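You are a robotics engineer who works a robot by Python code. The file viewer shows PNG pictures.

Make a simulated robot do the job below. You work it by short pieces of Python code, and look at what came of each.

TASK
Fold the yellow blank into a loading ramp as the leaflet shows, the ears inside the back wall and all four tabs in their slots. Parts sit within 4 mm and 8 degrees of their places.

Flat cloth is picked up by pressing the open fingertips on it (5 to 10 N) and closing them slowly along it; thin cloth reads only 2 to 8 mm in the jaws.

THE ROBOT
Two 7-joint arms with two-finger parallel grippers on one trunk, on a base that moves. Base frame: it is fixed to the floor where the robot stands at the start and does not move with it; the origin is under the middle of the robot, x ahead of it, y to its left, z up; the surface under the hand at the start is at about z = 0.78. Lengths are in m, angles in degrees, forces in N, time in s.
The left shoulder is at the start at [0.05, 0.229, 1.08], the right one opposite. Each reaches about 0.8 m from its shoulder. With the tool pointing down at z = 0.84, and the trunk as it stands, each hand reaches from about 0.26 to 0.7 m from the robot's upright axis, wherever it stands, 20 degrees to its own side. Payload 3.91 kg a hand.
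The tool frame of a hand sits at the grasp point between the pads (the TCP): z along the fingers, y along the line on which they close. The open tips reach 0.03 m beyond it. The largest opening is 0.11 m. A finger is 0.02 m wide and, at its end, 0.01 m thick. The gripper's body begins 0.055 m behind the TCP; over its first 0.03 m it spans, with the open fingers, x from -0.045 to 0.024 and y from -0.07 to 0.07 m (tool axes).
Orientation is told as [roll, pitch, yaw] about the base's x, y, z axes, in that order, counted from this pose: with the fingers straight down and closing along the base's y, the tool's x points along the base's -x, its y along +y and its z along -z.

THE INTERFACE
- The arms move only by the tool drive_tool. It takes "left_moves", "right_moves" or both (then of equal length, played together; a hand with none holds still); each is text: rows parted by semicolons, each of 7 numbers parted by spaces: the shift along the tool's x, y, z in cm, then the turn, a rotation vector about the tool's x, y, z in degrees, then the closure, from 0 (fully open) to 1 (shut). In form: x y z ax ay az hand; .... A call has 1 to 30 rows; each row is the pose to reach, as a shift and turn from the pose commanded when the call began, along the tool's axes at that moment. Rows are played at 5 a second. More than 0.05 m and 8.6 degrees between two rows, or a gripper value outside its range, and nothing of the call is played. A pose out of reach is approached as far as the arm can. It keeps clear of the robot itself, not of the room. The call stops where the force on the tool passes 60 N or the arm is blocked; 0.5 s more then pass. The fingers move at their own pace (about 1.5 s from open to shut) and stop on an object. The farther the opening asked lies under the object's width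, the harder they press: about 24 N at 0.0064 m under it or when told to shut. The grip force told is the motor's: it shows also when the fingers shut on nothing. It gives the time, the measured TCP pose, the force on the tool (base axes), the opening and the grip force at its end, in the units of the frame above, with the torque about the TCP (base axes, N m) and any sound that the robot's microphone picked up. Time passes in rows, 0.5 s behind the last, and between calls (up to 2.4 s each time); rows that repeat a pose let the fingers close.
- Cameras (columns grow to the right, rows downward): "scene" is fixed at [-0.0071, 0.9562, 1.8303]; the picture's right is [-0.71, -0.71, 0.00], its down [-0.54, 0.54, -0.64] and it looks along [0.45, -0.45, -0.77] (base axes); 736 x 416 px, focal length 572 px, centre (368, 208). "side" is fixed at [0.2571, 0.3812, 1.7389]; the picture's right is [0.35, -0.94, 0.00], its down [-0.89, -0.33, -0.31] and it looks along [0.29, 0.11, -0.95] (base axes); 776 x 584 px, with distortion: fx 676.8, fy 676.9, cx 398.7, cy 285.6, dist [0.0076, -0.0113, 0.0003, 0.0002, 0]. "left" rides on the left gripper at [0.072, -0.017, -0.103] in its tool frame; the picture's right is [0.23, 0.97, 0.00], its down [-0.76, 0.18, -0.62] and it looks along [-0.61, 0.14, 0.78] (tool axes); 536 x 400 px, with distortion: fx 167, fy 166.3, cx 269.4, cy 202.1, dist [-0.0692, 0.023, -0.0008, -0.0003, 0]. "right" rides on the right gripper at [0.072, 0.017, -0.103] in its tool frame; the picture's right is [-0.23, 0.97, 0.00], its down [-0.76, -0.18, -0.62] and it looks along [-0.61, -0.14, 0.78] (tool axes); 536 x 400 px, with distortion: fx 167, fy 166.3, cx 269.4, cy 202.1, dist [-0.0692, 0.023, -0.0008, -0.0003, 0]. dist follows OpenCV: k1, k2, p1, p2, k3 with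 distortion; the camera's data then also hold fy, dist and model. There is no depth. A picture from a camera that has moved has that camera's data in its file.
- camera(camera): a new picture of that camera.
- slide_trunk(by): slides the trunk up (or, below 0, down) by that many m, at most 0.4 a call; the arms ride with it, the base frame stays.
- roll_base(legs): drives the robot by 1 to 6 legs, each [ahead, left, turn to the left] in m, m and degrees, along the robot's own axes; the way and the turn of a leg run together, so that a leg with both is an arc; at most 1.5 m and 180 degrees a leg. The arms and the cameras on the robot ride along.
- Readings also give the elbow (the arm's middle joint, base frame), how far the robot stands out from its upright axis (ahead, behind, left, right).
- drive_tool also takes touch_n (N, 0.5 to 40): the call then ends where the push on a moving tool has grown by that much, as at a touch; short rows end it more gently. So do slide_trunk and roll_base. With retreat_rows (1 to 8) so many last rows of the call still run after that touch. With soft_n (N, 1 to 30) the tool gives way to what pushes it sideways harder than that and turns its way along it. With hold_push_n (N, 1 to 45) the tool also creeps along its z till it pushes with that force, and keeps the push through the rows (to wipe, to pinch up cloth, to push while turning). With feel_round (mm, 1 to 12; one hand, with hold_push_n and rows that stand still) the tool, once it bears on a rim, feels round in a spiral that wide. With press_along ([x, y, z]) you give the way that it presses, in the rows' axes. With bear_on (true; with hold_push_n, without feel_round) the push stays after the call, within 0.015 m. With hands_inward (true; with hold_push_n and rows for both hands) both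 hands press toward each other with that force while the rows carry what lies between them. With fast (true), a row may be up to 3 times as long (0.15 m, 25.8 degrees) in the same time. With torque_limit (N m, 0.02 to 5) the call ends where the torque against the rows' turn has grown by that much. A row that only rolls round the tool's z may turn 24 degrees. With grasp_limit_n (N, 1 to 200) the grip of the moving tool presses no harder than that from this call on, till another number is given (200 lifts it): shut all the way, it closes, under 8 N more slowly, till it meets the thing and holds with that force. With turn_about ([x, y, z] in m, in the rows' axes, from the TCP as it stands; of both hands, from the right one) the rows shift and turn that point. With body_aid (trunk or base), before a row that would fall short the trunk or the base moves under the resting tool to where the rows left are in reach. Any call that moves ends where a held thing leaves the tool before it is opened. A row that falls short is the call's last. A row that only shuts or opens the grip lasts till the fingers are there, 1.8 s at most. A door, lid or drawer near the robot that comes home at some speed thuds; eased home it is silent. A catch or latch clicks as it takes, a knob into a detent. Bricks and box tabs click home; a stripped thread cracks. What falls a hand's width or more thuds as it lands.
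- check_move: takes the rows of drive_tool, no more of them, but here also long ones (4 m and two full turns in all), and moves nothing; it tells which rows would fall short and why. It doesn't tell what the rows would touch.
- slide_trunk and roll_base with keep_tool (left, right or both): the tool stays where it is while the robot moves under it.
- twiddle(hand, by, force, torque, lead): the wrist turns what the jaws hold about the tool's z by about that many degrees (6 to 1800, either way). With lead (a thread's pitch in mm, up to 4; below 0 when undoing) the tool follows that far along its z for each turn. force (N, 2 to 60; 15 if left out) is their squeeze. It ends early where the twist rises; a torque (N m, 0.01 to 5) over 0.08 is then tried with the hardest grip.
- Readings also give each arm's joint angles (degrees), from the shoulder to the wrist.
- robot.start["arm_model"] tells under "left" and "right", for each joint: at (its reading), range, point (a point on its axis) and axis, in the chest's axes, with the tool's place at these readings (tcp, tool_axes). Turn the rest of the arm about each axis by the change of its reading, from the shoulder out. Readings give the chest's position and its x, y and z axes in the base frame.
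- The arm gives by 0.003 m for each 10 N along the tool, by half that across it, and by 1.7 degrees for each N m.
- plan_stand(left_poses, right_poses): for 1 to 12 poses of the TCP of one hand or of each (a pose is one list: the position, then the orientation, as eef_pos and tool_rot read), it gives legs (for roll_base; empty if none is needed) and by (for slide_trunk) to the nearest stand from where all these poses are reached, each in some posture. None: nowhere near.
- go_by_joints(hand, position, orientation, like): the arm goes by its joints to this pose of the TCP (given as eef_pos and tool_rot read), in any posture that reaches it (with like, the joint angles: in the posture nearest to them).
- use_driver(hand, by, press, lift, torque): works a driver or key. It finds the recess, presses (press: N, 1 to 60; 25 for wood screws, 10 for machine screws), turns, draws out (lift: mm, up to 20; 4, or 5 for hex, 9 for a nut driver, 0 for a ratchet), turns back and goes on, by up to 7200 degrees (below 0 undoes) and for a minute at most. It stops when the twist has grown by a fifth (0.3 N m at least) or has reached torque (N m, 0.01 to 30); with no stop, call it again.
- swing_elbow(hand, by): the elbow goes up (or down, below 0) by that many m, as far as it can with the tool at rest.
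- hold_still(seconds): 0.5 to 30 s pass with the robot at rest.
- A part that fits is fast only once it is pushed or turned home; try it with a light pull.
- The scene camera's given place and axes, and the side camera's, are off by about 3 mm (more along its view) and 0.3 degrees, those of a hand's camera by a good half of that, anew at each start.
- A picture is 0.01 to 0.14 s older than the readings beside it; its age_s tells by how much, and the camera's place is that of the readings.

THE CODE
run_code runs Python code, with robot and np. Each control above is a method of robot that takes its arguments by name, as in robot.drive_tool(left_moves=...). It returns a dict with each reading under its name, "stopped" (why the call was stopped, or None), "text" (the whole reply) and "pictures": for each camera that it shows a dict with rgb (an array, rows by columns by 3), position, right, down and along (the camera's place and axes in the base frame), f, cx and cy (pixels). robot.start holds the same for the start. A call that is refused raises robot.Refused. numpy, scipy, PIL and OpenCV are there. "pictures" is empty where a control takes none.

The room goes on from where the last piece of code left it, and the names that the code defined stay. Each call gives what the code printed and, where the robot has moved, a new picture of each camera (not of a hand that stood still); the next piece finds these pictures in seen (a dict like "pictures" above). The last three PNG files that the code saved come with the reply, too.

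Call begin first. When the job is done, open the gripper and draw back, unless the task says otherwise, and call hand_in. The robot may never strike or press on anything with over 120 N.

Request:
begin()

```text
The code runs in /workdir/runs/start0.
time: 0.0
left_eef_pos: [0.35, 0.3876, 1.0384]
left_tool_rot: [0.0, 0.0, 0.0]
left_wrist_force: [-0.2, -0.2, 0.3]
left_wrist_torque: [-0.04, 0.0, -0.01]
left_width: 0.1099
left_finger_force: 0.1
left_joint angles: [98.0, 80.0, -69.7, 112.9, 103.2, -115.2, 36.2]
left_elbow: [0.1204, 0.5299, 1.0956]
right_eef_pos: [0.4147, 0.043, 1.0708]
right_tool_rot: [0.0, 0.0, 0.0]
right_wrist_force: [1.1, -0.7, -0.4]
right_wrist_torque: [0.01, 0.02, -0.01]
right_width: 0.11
right_finger_force: 0.0
right_joint angles: [100.7, 3.0, -69.4, 81.0, -82.0, 112.3, -98.5]
right_elbow: [0.3523, -0.2263, 1.14]
trunk travel left (down, up): [-0.3, 0.203]
robot x, y, heading: [-0.0004, -0.0031, -0.1]
stands out: [0.459, 0.295, 0.594, 0.295]
chest position: [-0.0, -0.0005, 1.0804]
chest axes: [[1.0, 0.0, 0.0], [0.0, 1.0, 0.0], [0.0, 0.0, 1.0]]
at 0 s; pictures: scene, right, left, side
```

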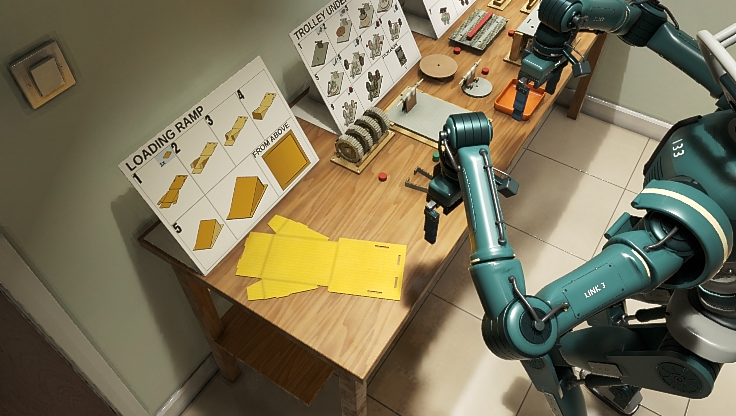

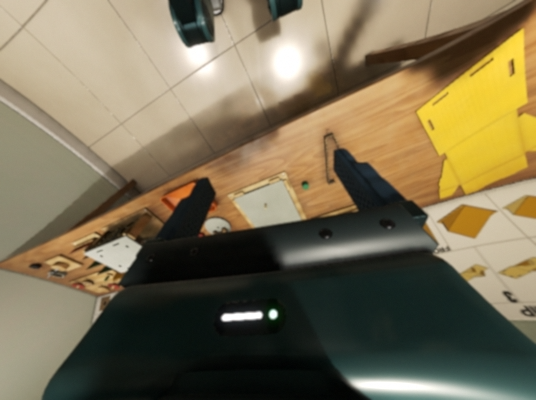

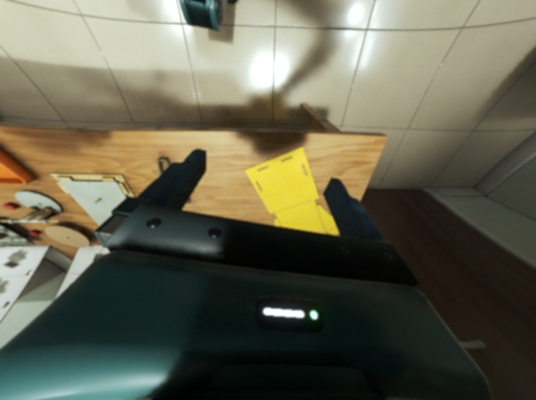

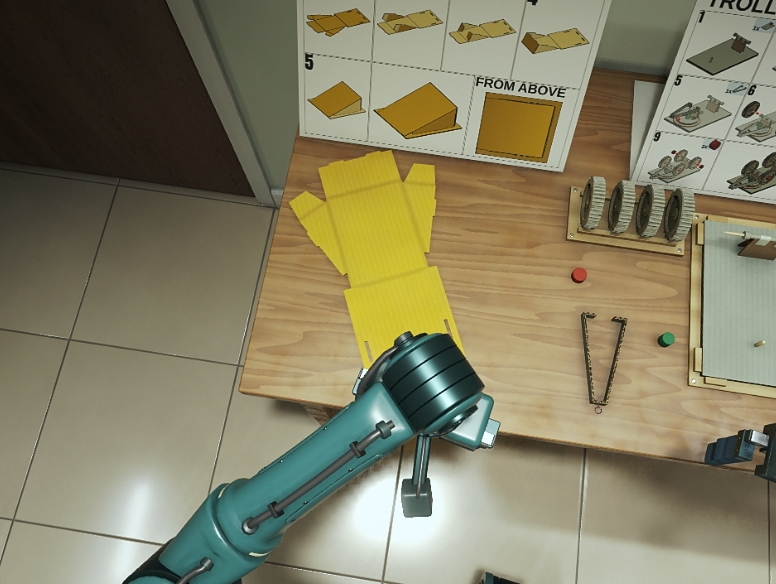

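```python
import os, cv2, json
from PIL import Image
print(os.getcwd(), os.listdir('.'))
st=robot.start
print(st.keys())
for k,v in st['pictures'].items():
    print(k,{kk:(vv if kk!='rgb' else vv.shape) for kk,vv in v.items()})
def crop(img,box,s,name):
    im=Image.fromarray(img).crop(box)
    im=im.resize((int(im.width*s),int(im.height*s)),Image.LANCZOS); im.save(name)
crop(st['pictures']['scene']['rgb'],(110,50,330,280),5,'a.png')
crop(st['pictures']['side']['rgb'],(290,0,620,180),4,'b.png')
crop(st['pictures']['side']['rgb'],(270,130,500,400),4,'c.png')
print(st['arm_model'])
```

```text
/workdir/runs/start0 ['now.json', '.link', '.new', '.mark', '.shown', 'printed.txt', 'pics']
dict_keys(['stopped', 'text', 'time', 'left_eef_pos', 'left_tool_rot', 'left_wrist_force', 'left_wrist_torque', 'left_width', 'left_finger_force', 'left_joint angles', 'left_elbow', 'right_eef_pos', 'right_tool_rot', 'right_wrist_force', 'right_wrist_torque', 'right_width', 'right_finger_force', 'right_joint angles', 'right_elbow', 'trunk travel left (down, up)', 'robot x, y, heading', 'stands out', 'chest position', 'chest axes', 'pictures', 'arm_model'])
scene {'position': array([-0.0071,  0.9562,  1.8303]), 'right': array([-0.7088, -0.7054,  0.    ]), 'down': array([-0.5416,  0.5443, -0.6407]), 'along': array([ 0.4519, -0.4541, -0.7678]), 'f': 571.5, 'cx': 368.0, 'cy': 208.0, 'age_s': 0.034, 'rgb': (416, 736, 3)}
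right {'position': array([0.3416, 0.0626, 1.1749]), 'right': array([0.2278, 0.9737, 0.0016]), 'down': array([ 0.7612, -0.1791,  0.6233]), 'along': array([ 0.6071, -0.1408, -0.782 ]), 'f': 167.0, 'cx': 269.4, 'cy': 202.1, 'fy': 166.3, 'dist': array([-0.0692,  0.023 , -0.0008, -0.0003,  0.    ]), 'model': 'radial', 'age_s': 0.03, 'rgb': (400, 536, 3)}
left {'position': array([0.2772, 0.3709, 1.1403]), 'right': array([-2.277e-01,  9.737e-01,  8.000e-04]), 'down': array([0.7616, 0.1777, 0.6232]), 'along': array([ 0.6068,  0.1425, -0.782 ]), 'f': 167.0, 'cx': 269.4, 'cy': 202.1, 'fy': 166.3, 'dist': array([-0.0692,  0.023 , -0.0008, -0.0003,  0.    ]), 'model': 'radial', 'age_s': 0.028, 'rgb': (400, 536, 3)}
side {'position': array([0.2571, 0.3812, 1.7389]), 'right': array([ 0.3501, -0.9367,  0.    ]), 'down': array([-0.8917, -0.3333, -0.3064]), 'along': array([ 0.287 ,  0.1073, -0.9519]), 'f': 676.8, 'cx': 398.7, 'cy': 285.6, 'fy': 676.9, 'dist': array([ 0.0076, -0.0113,  0.0003,  0.0002,  0.    ]), 'model': 'radial', 'age_s': 0.017, 'rgb': (584, 776, 3)}
{'left': {'at': [98.04, 79.95, -69.74, 112.94, 103.18, -115.17, 36.2], 'range': [[-66.0, 170.0], [-23.0, 147.0], [-147.0, 147.0], [2.0, 144.0], [-164.0, 164.0], [-115.0, 115.0], [-172.0, 172.0]], 'point': [[0.05, 0.1646, 0.0], [0.05, 0.229, 0.0], [0.0661, 0.3206, 0.0023], [0.1209, 0.531, 0.017], [0.2009, 0.4965, 0.062], [0.3499, 0.3875, 0.1487], [0.3499, 0.3875, 0.0937]], 'axis': [[0.0, -1.0, 0.0], [-0.1398, 0.0, 0.9902], [-0.1728, -0.9847, -0.0244], [0.4688, -0.0604, -0.8812], [-0.7304, 0.5345, -0.4252], [-0.5905, -0.807, -0.0001], [0.0, -0.0001, 1.0]], 'slides': [False, False, False, False, False, False, False], 'tcp': [0.3499, 0.3875, -0.0413], 'tool_axes': [[-1.0, 0.0, 0.0], [0.0, 1.0, 0.0001], [0.0, 0.0001, -1.0]]}, 'right':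 {'at': [100.75, 2.97, -69.39, 80.96, -82.03, 112.32, -98.46], 'range': [[-66.0, 170.0], [-23.0, 147.0], [-147.0, 147.0], [2.0, 144.0], [-164.0, 164.0], [-115.0, 115.0], [-172.0, 172.0]], 'point': [[0.05, -0.1646, 0.0], [0.05, -0.229, 0.0], [0.1412, -0.2338, 0.0173], [0.3538, -0.2264, 0.0648], [0.3863, -0.1425, 0.1039], [0.4141, 0.0442, 0.1813], [0.4141, 0.0442, 0.1263]], 'axis': [[0.0, -1.0, 0.0], [0.1865, 0.0, -0.9825], [0.9811, -0.0518, 0.1863], [-0.1925, -0.3516, 0.9161], [0.1363, 0.915, 0.3798], [-0.9891, 0.1473, 0.0001], [-0.0001, 0.0, -1.0]], 'slides': [False, False, False, False, False, False, False], 'tcp': [0.4141, 0.0442, -0.0087], 'tool_axes': [[-1.0, 0.0002, 0.0001], [0.0002, 1.0, 0.0], [-0.0001, 0.0, -1.0]]}}
at 0 s; pictures: a.png, b.png, c.png
```

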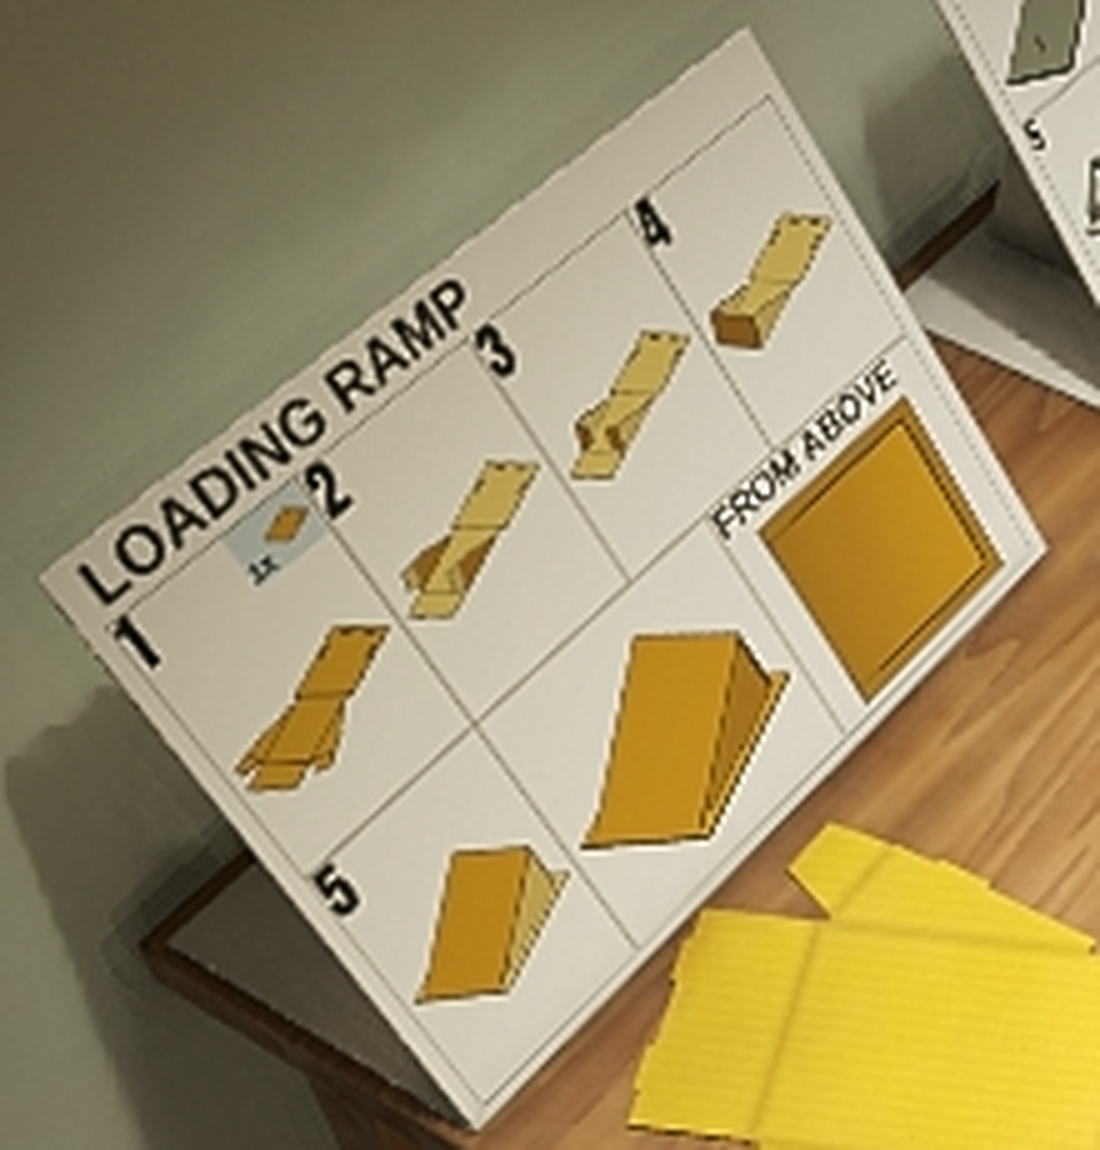

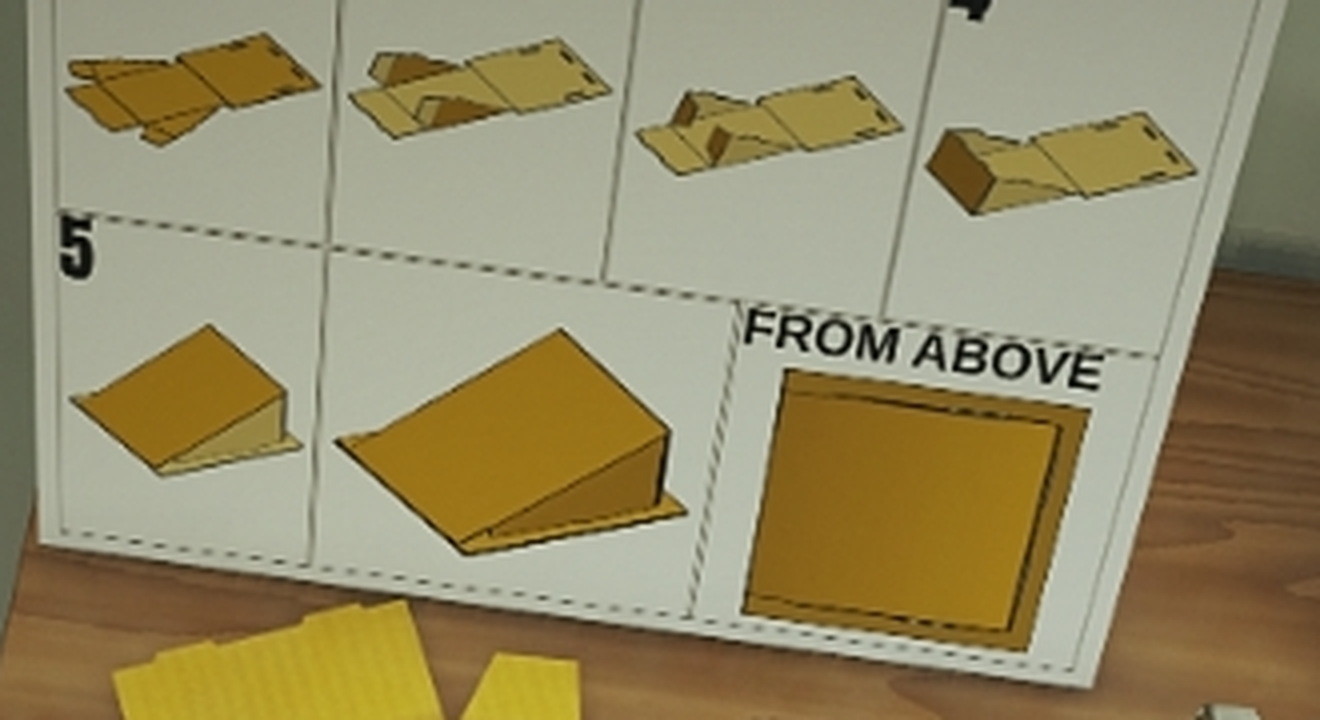

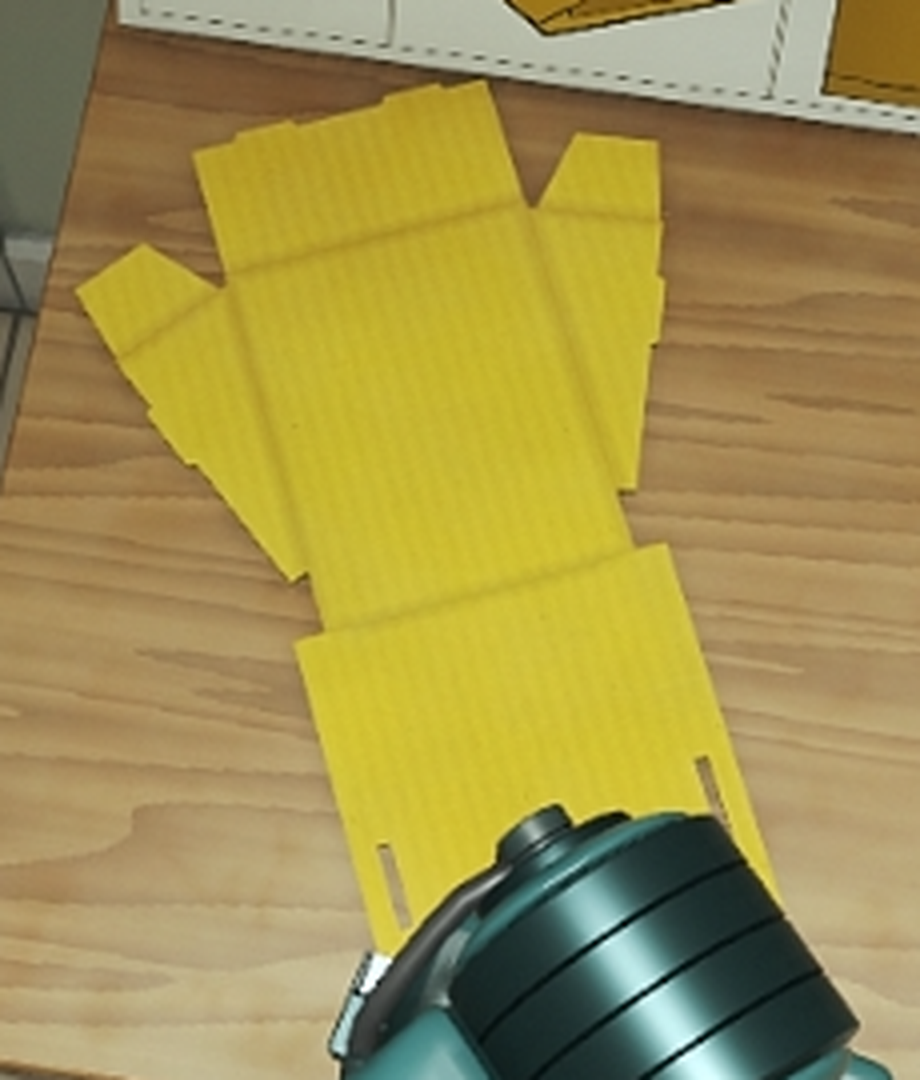

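```python
from scipy.spatial.transform import Rotation as Rot, Slerp
np.set_printoptions(precision=4,suppress=True,linewidth=160)
R0=np.diag([-1.,1,-1])
def rpy2R(r): return Rot.from_euler('xyz',r,degrees=True).as_matrix()@R0
def R2rpy(R): return Rot.from_matrix(R@R0.T).as_euler('xyz',degrees=True)
S={'last':st}
def pose(h,r=None):
    r=r or S['last']
    return np.array(r[h+'_eef_pos']),rpy2R(r[h+'_tool_rot'])
def proj(c,P):
    P=np.atleast_2d(P)-c['position']
    x=P@c['right'];y=P@c['down'];z=P@c['along']
    x=x/z;y=y/z
    if 'dist' in c:
        k1,k2,p1,p2,k3=c['dist'];r2=x*x+y*y
        f=1+k1*r2+k2*r2**2+k3*r2**3
        x,y=x*f+2*p1*x*y+p2*(r2+2*x*x),y*f+p1*(r2+2*y*y)+2*p2*x*y
    return np.stack([c['f']*x+c['cx'],c.get('fy',c['f'])*y+c['cy']],1)
def ray(c,uv):
    uv=np.atleast_2d(np.array(uv,float))
    K=np.array([[c['f'],0,c['cx']],[0,c.get('fy',c['f']),c['cy']],[0,0,1]])
    d=np.array(c.get('dist',np.zeros(5)),float)
    xy=cv2.undistortPointsIter(uv[:,None,:],K,d,None,None,(3,100,1e-9))[:,0,:]
    D=xy[:,:1]*c['right']+xy[:,1:]*c['down']+c['along']
    return D/np.linalg.norm(D,axis=1,keepdims=True)
def onz(c,uv,z):
    D=ray(c,uv);t=(z-c['position'][2])/D[:,2]
    return c['position']+D*t[:,None]
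def rect(c,O,U,V,w,h,res):
    # picture of the plane O+u*U+v*V, columns along U, rows along V
    u,v=np.meshgrid(np.arange(int(w/res))*res,np.arange(int(h/res))*res)
    P=np.array(O)+u[...,None]*np.array(U)+v[...,None]*np.array(V)
    uv=proj(c,P.reshape(-1,3)).reshape(u.shape+(2,)).astype(np.float32)
    return cv2.remap(c['rgb'],uv[...,0],uv[...,1],cv2.INTER_CUBIC)
def tri(cs,uvs):
    A=np.zeros((3,3));b=np.zeros(3)
    for c,uv in zip(cs,uvs):
        d=ray(c,uv)[0];M=np.eye(3)-np.outer(d,d);A+=M;b+=M@c['position']
    return np.linalg.solve(A,b)
r=robot.drive_tool(left_moves="0 -2 0 0 0 0 0;1 -5 0 0 0 0 0;2 -8 0 0 0 0 0;3 -11 0 0 0 0 0;4 -14 0 0 0 0 0;4 -17 0 0 0 0 0")
print(r['text']);S['last']=r
```

```text
time: 1.7
left_eef_pos: [0.3099, 0.2167, 1.0392]
left_tool_rot: [0.1, 0.0, 0.1]
left_wrist_force: [0.5, -0.6, -0.5]
left_wrist_torque: [-0.03, -0.04, -0.01]
left_width: 0.1099
left_finger_force: 0.0
left_joint angles: [105.0, 58.8, -73.0, 128.5, 115.6, -107.8, 74.9]
left_elbow: [0.2185, 0.4824, 1.1289]
right_eef_pos: [0.4146, 0.0431, 1.0711]
right_tool_rot: [0.0, 0.0, 0.0]
right_wrist_force: [-0.1, -0.2, 0.7]
right_wrist_torque: [-0.03, -0.02, 0.03]
right_width: 0.11
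right_finger_force: 0.1
right_joint angles: [100.9, 2.9, -69.3, 80.8, -81.9, 112.5, -98.5]
right_elbow: [0.3556, -0.2246, 1.1429]
left joints allow a turn about the tool's z of: [250.0, -100.0]
trunk travel left (down, up): [-0.3, 0.203]
robot x, y, heading: [-0.0004, -0.0031, -0.1]
stands out: [0.459, 0.295, 0.548, 0.295]
chest position: [0.0003, 0.0016, 1.0794]
chest axes: [[1.0, 0.0001, 0.0001], [-0.0001, 1.0, -0.0002], [-0.0001, 0.0002, 1.0]]
at 2 s; pictures: scene, left, side
```

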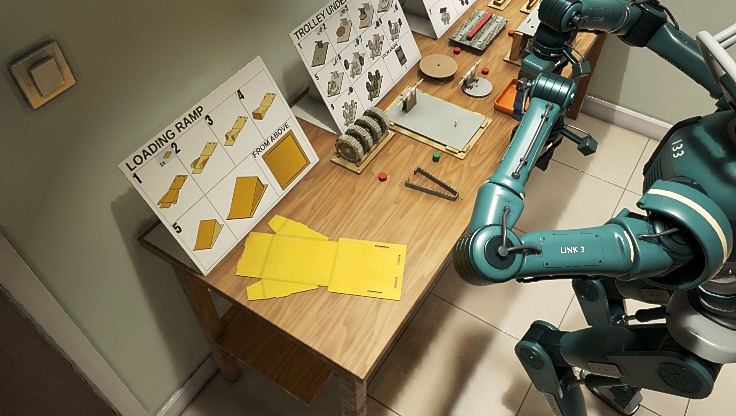

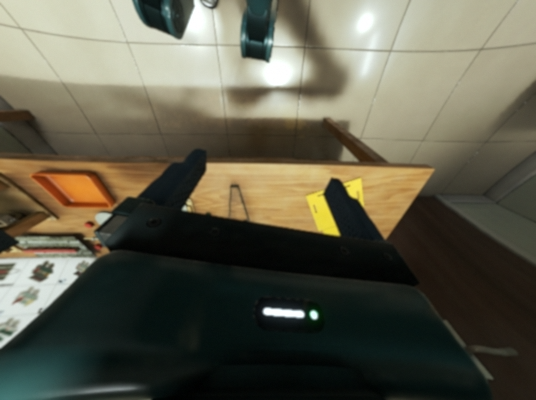

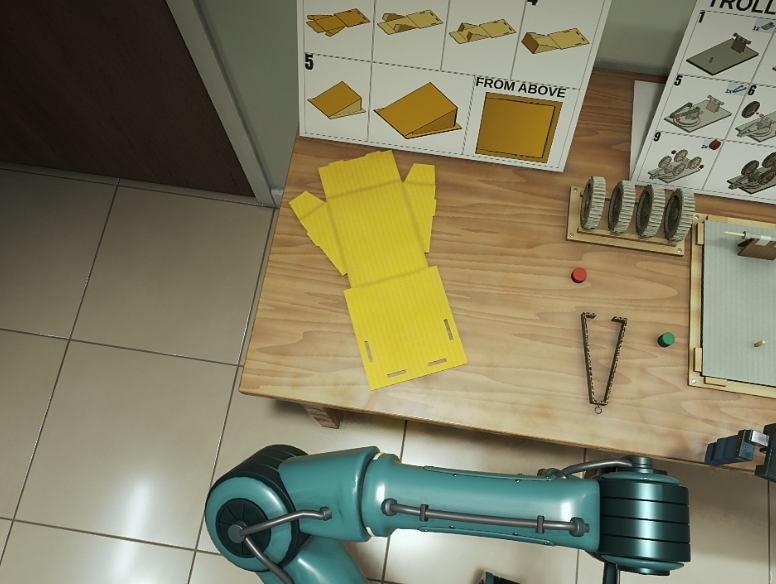

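```python
def topview(c,z,x0=0.3,x1=0.85,y0=0.25,y1=0.75,res=0.0005,grid=True):
    im=rect(c,[x1,y1,z],[0,-1,0],[-1,0,0],y1-y0,x1-x0,res).copy()
    if grid:
        for x in np.arange(np.ceil(x0*20)/20,x1,0.05):
            j=int((x1-x)/res);cv2.line(im,(0,j),(12,j),(0,0,255),1);cv2.putText(im,'%.2f'%x,(14,j+4),0,0.4,(0,0,255),1)
        for y in np.arange(np.ceil(y0*20)/20,y1,0.05):
            j=int((y1-y)/res);cv2.line(im,(j,0),(j,12),(0,0,255),1);cv2.putText(im,'%.2f'%y,(j-14,24),0,0.4,(0,0,255),1)
    return im
P0={k:seen[k] for k in seen}
Image.fromarray(topview(seen['side'],0.782)).save('a.png')
Image.fromarray(topview(seen['scene'],0.782)).save('b.png')
crop(seen['side']['rgb'],(270,130,500,400),4,'c.png')
```

```text
at 2 s; pictures: a.png, b.png, c.png
```

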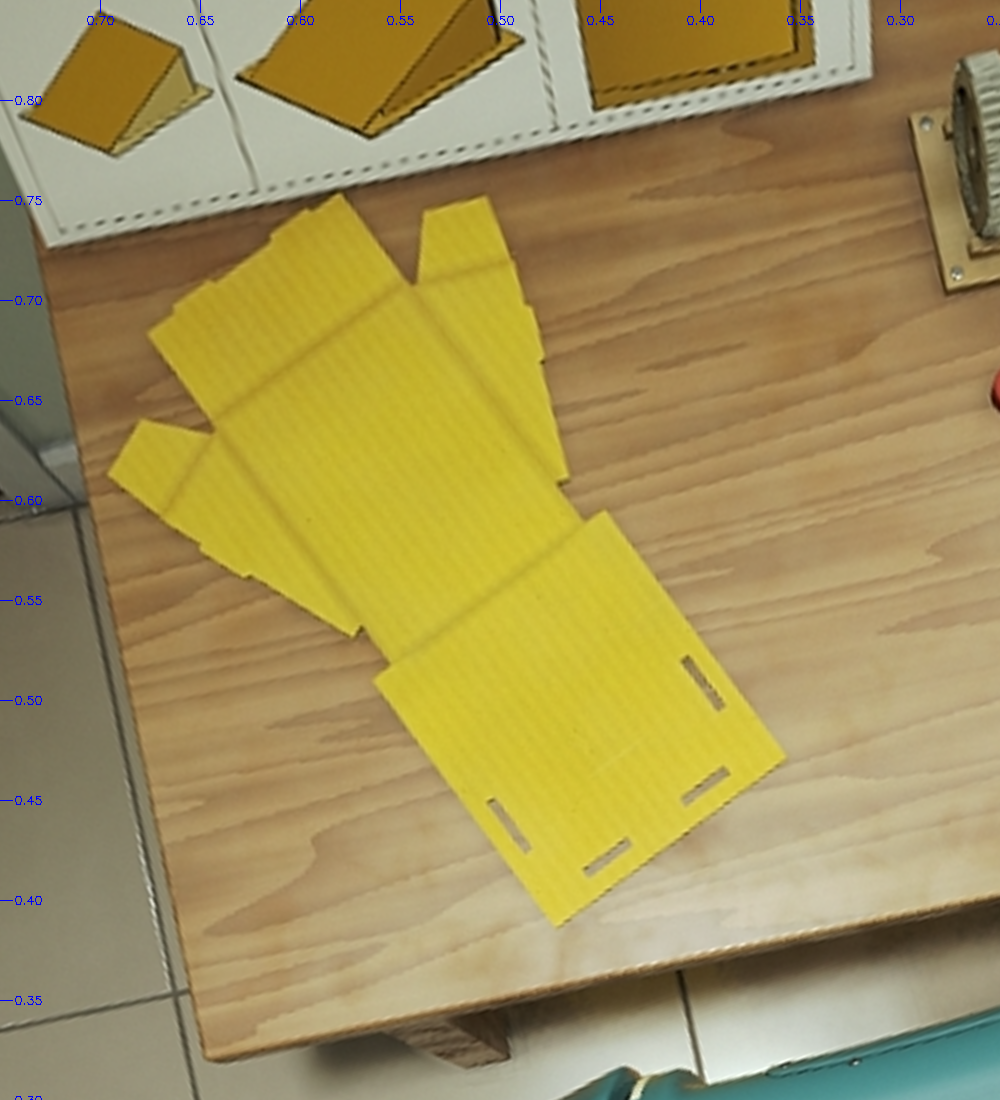

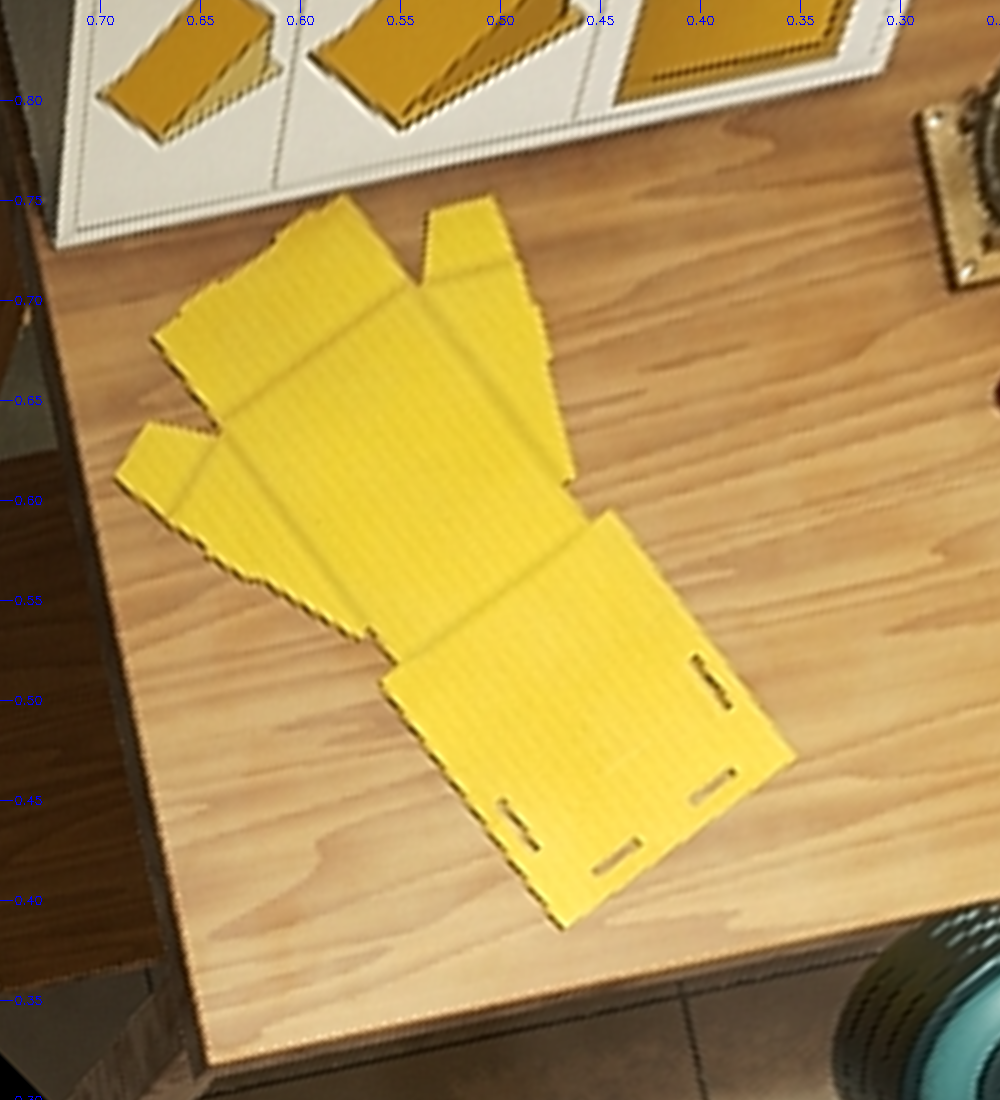

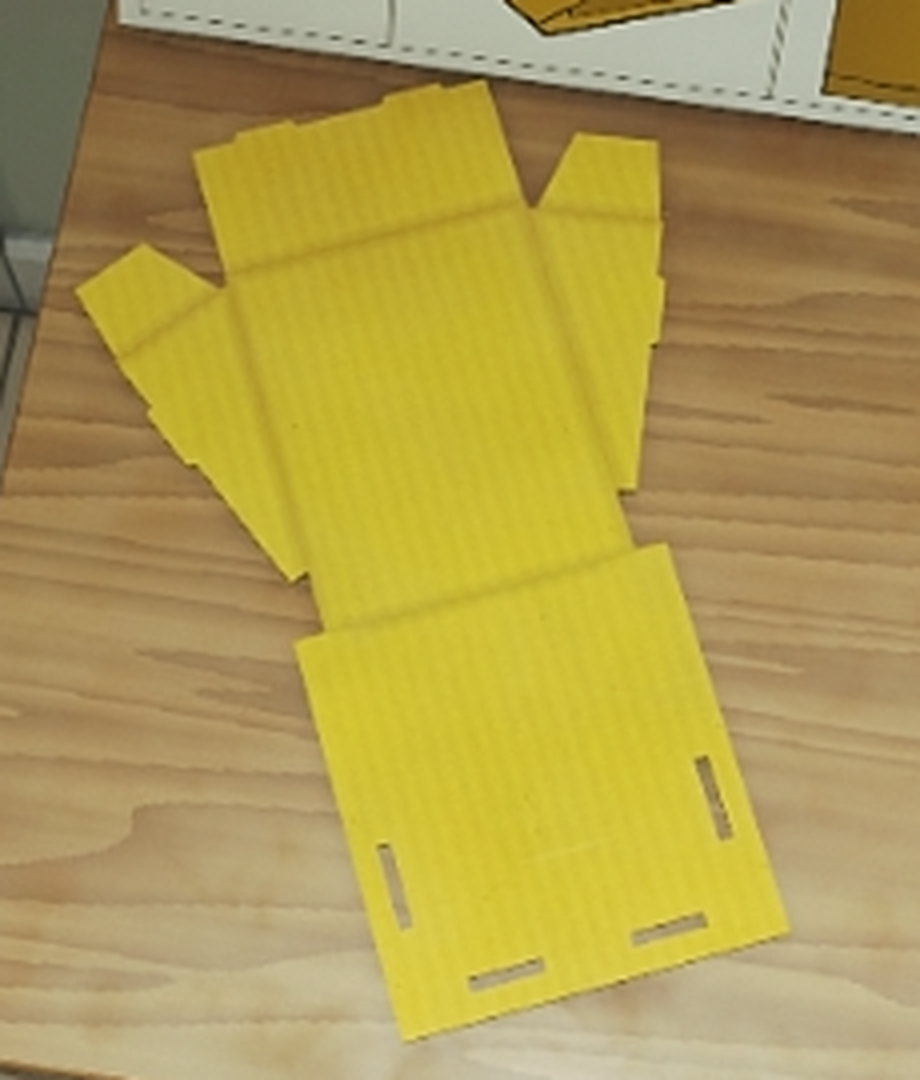

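```python
def blankview(c,O,ang,z,u0=-0.18,u1=0.25,v0=-0.14,v1=0.14,res=0.00035):
    U=np.array([np.cos(np.radians(ang)),np.sin(np.radians(ang)),0]);V=np.array([-U[1],U[0],0])
    im=rect(c,np.array([O[0],O[1],z])+u0*U+v1*V,U,-V,u1-u0,v1-v0,res).copy()
    for u in np.arange(np.ceil(u0*50)/50,u1,0.02):
        j=int(round((u-u0)/res));cv2.line(im,(j,0),(j,12),(0,0,255),1);cv2.putText(im,'%d'%round(u*1000),(j-12,24),0,0.4,(0,0,255),1)
    for v in np.arange(np.ceil(v0*50)/50,v1,0.02):
        j=int(round((v1-v)/res));cv2.line(im,(0,j),(12,j),(0,0,255),1);cv2.putText(im,'%d'%round(v*1000),(14,j+4),0,0.4,(0,0,255),1)
    return im
im=blankview(seen['side'],(0.5533,0.5063),36.2,0.782)
Image.fromarray(im).save('a.png')
hsv=cv2.cvtColor(im,cv2.COLOR_RGB2HSV)
m=((hsv[...,0]>22)&(hsv[...,0]<35)&(hsv[...,1]>150)).astype(np.uint8)
cs,hh=cv2.findContours(m,cv2.RETR_CCOMP,cv2.CHAIN_APPROX_NONE)
for c in cs:
    if cv2.contourArea(c)>300:
        a=cv2.approxPolyDP(c,3.5,True)[:,0,:]
        print(cv2.contourArea(c),[(round(-180+p[0]*0.35,1),round(140-p[1]*0.35,1)) for p in a.tolist()])
# leaflet, rectified
```

```text
461840.5 [(205.7, 58.1), (200.1, 60.6), (152.5, 59.9), (145.5, 62.3), (145.5, 65.1), (172.1, 88.9), (162.6, 113.8), (159.1, 117.6), (122.8, 108.8), (107.7, 102.6), (102.8, 103.2), (102.1, 101.8), (101.4, 103.2), (79.3, 94.5), (70.6, 87.2), (22.6, 67.9), (23.0, 62.0), (20.5, 60.2), (2.7, 60.2), (0.2, 62.7), (-0.1, 70.7), (-11.7, 72.8), (-11.0, 71.4), (-15.9, 72.8), (-35.8, 71.4), (-39.3, 72.8), (-39.7, 71.1), (-152.3, 69.3), (-153.1, 42.0), (-155.2, 39.2), (-153.4, 40.2), (-154.4, 31.2), (-153.1, 29.4), (-153.1, 21.0), (-154.8, 18.6), (-153.4, 15.4), (-155.2, 11.6), (-153.4, 12.6), (-154.4, 8.1), (-153.1, 8.1), (-152.7, -10.5), (-155.2, -13.6), (-153.1, -14.3), (-155.2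, -17.8), (-153.1, -17.8), (-153.1, -32.2), (-155.2, -34.3), (-153.4, -35.3), (-154.4, -39.2), (-153.1, -39.9), (-155.2, -51.4), (-153.8, -53.5), (-154.8, -57.0), (-153.4, -56.7), (-155.2, -62.3), (-153.1, -61.9), (-155.2, -66.1), (-154.1, -70.0), (-129.2, -71.8), (-32.7, -71.0), (-22.5, -72.8), (-23.9, -71.0), (-18.7, -72.4), (-19.0, -71.0), (-8.5, -72.1), (-2.2, -70.3), (-0.5, -71.8), (2.0, -60.9), (20.9, -60.2), (23.3, -61.9), (22.3, -66.5), (25.4, -66.5), (23.7, -68.2), (72.7, -87.5), (81.1, -94.5), (98.6, -101.5), (108.8, -101.5), (122.8, -107.1), (158.8, -115.8), (163.7, -110.6), (172.1, -87.5), (166.8, -80.8), (145.8, -63.3), (145.8, -60.9), (152.1, -58.4), (200.1, -58.8), (205.3, -55.3), (206.8, -59.1), (208.1, -56.7), (205.7, -56.3), (205.3, -44.8), (208.5, -37.8), (208.5, -21.0), (205.0, -10.8), (205.0, 13.0), (208.5, 21.7), (208.8, 38.2), (205.3, 45.9)]
1649.0 [(-116.7, -59.8), (-113.2, -56.0), (-85.5, -57.0), (-88.3, -57.4), (-85.5, -59.5), (-85.9, -61.6), (-93.2, -62.6), (-93.2, -64.0), (-100.2, -61.9), (-98.5, -64.4), (-103.7, -62.3), (-102.0, -64.0), (-104.4, -64.8), (-107.6, -62.3), (-106.9, -64.4), (-109.3, -64.8), (-111.4, -62.3), (-112.1, -64.8)]
1538.0 [(-143.2, -15.4), (-139.8, -16.4), (-138.0, -23.8), (-140.1, -29.0), (-137.7, -28.0), (-139.4, -33.9), (-137.7, -33.2), (-139.4, -38.5), (-137.7, -39.2), (-140.8, -44.4), (-145.7, -42.0), (-145.7, -18.5)]
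1861.5 [(-143.2, 45.2), (-139.4, 44.1), (-139.4, 40.2), (-137.7, 41.3), (-139.1, 33.6), (-137.7, 22.8), (-139.8, 18.6), (-138.3, 20.7), (-137.3, 19.6), (-141.8, 14.0), (-145.3, 16.1), (-146.4, 19.6), (-146.4, 41.0)]
1982.5 [(-117.7, 60.9), (-114.2, 63.4), (-86.6, 63.4), (-84.8, 56.7), (-114.9, 55.7)]
at 2 s; pictures: a.png
```

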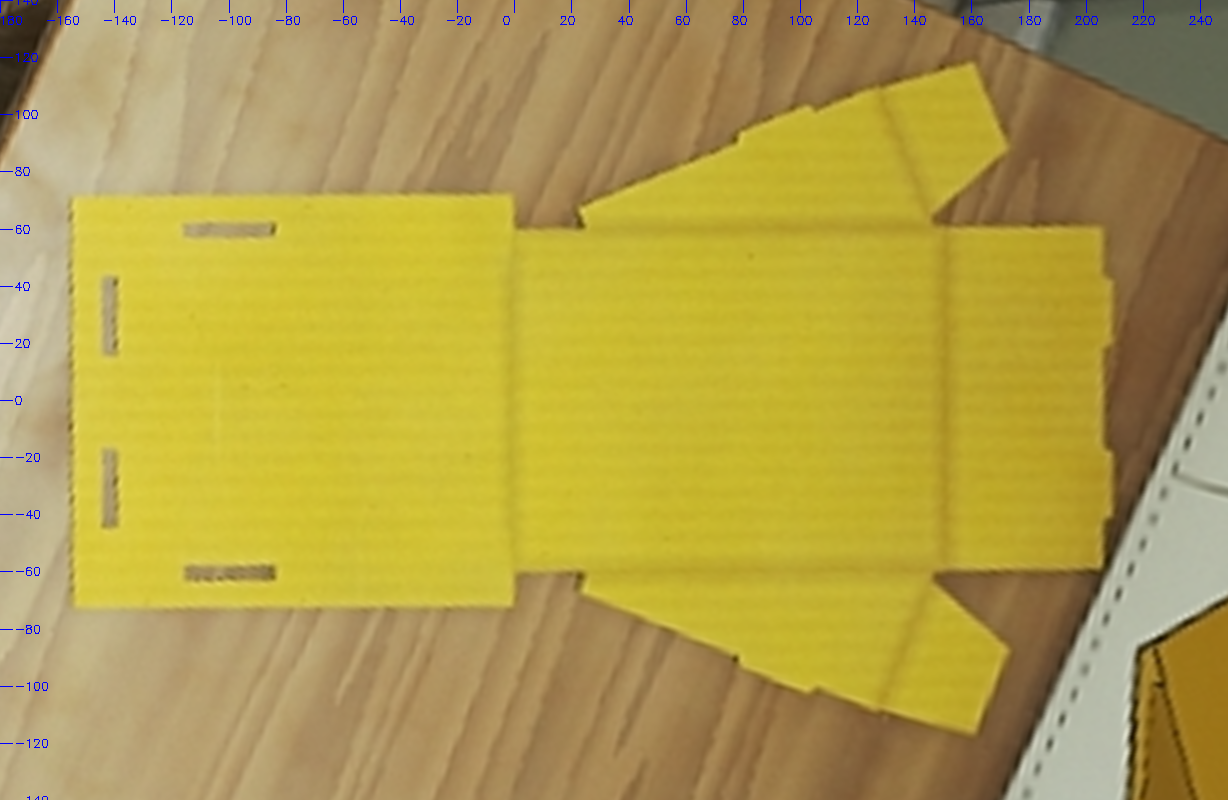

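```python
crop(seen['side']['rgb'],(300,0,450,50),9,'a.png')
crop(seen['side']['rgb'],(440,0,600,65),9,'b.png')
crop(st['pictures']['scene']['rgb'],(400,100,540,260),7,'c.png')
c=seen['side']
print(onz(c,[(240,391),(700,461),(295,140),(579,275),(590,315),(598,408),(567,238)],0.78))
```

```text
[[0.3206 0.645  0.78  ]
 [0.4542 0.0137 0.78  ]
 [0.7172 0.7302 0.78  ]
 [0.6562 0.2426 0.78  ]
 [0.602  0.2106 0.78  ]
 [0.475  0.1637 0.78  ]
 [0.7072 0.276  0.78  ]]
at 2 s; pictures: a.png, b.png, c.png
```

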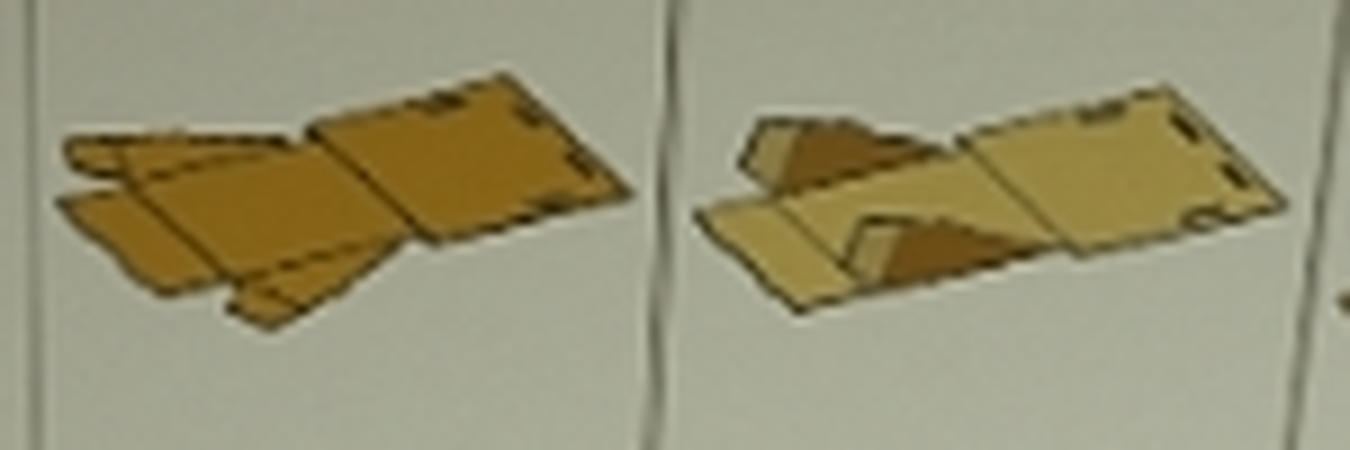

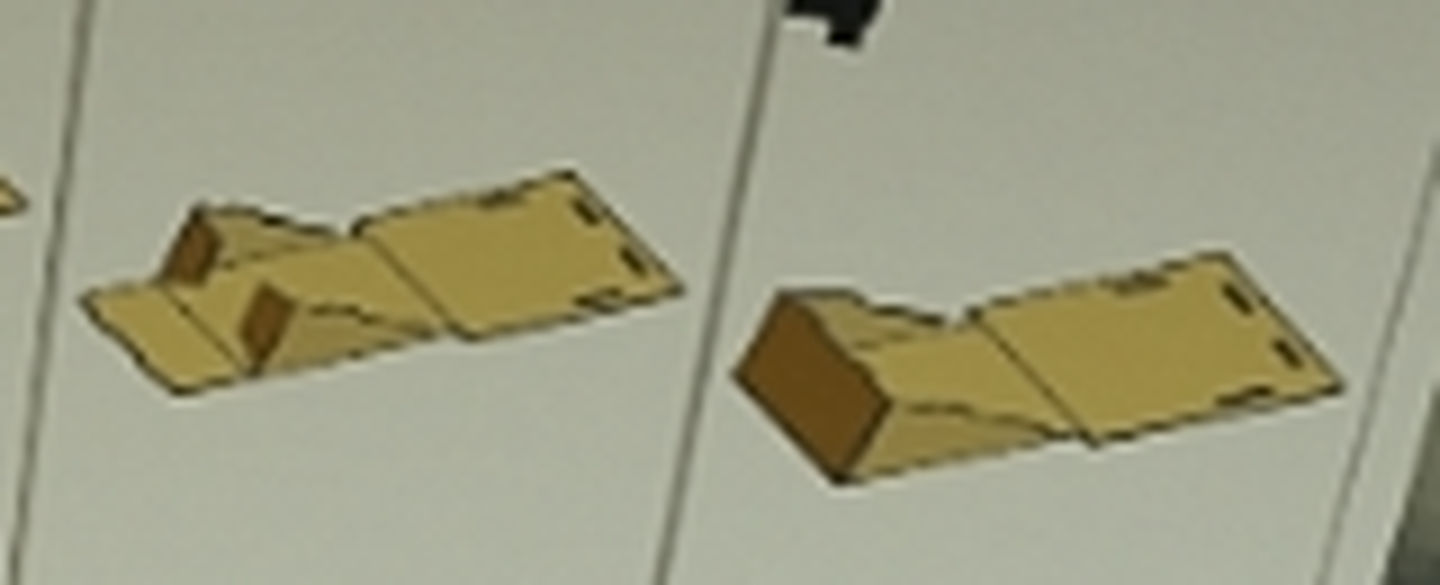

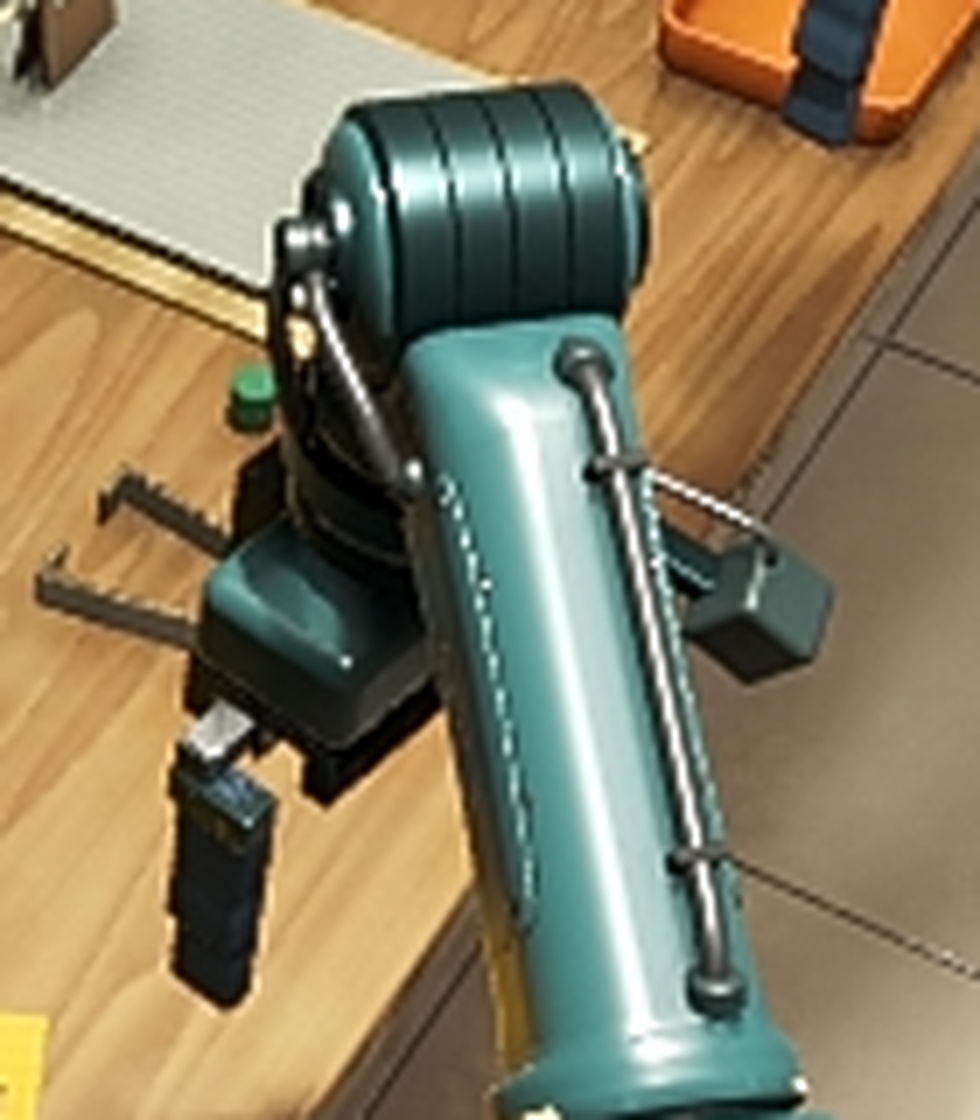

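```python
r=robot.roll_base(legs=[[-0.035,0.49,0],[0,0,11.7]]);S['last']=r
print(r['text'])
AM=st['arm_model']
def fk(h,q,r=None,all=False):
    r=r or S['last'];m=AM[h]
    Rc=np.eye(3);pc=np.zeros(3);pts=[];axs=[]
    for i in range(7):
        p=np.array(m['point'][i]);a=np.array(m['axis'][i]);a=a/np.linalg.norm(a)
        pts.append(Rc@p+pc);axs.append(Rc@a)
        Ri=Rot.from_rotvec(a*np.radians(q[i]-m['at'][i])).as_matrix()
        pc=pc+Rc@(p-Ri@p);Rc=Rc@Ri
    p=Rc@np.array(m['tcp'])+pc;R=Rc@np.array(m['tool_axes']).T
    Cx=np.array(r['chest axes']).T;cp=np.array(r['chest position'])
    if all: return Cx@p+cp,Cx@R,np.array(pts)@Cx.T+cp,np.array(axs)@Cx.T
    return Cx@p+cp,Cx@R
for h in('left','right'):
    p,R=fk(h,r[h+'_joint angles']);print(h,p,R2rpy(R))
```

```text
time: 7.4
left_eef_pos: [0.2286, 0.7624, 1.0394]
left_tool_rot: [0.0, 0.0, 11.3]
left_wrist_force: [-0.3, -0.2, -0.4]
left_wrist_torque: [0.01, 0.03, 0.0]
left_width: 0.1099
left_finger_force: 0.0
left_joint angles: [104.9, 59.0, -72.9, 128.5, 115.6, -107.7, 74.7]
left_elbow: [0.0871, 1.0095, 1.1314]
right_eef_pos: [0.3642, 0.6143, 1.0713]
right_tool_rot: [0.0, 0.0, 11.2]
right_wrist_force: [0.3, 0.0, -0.3]
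right_wrist_torque: [0.0, 0.03, -0.02]
right_width: 0.11
right_finger_force: 0.1
right_joint angles: [100.9, 2.9, -69.3, 80.8, -81.9, 112.5, -98.5]
right_elbow: [0.358, 0.338, 1.1462]
trunk travel left (down, up): [-0.299, 0.204]
robot x, y, heading: [-0.0343, 0.49, 11.3]
stands out: [0.459, 0.295, 0.548, 0.295]
chest position: [-0.0333, 0.489, 1.0791]
chest axes: [[0.9807, 0.1953, -0.0001], [-0.1953, 0.9807, 0.0002], [0.0001, -0.0002, 1.0]]
left [0.229  0.7619 1.0397] [-0.0343 -0.0155 11.2181]
right [0.3639 0.6131 1.0718] [-0.0423  0.0575 11.28  ]
at 7 s; pictures: scene, right, left, side
```

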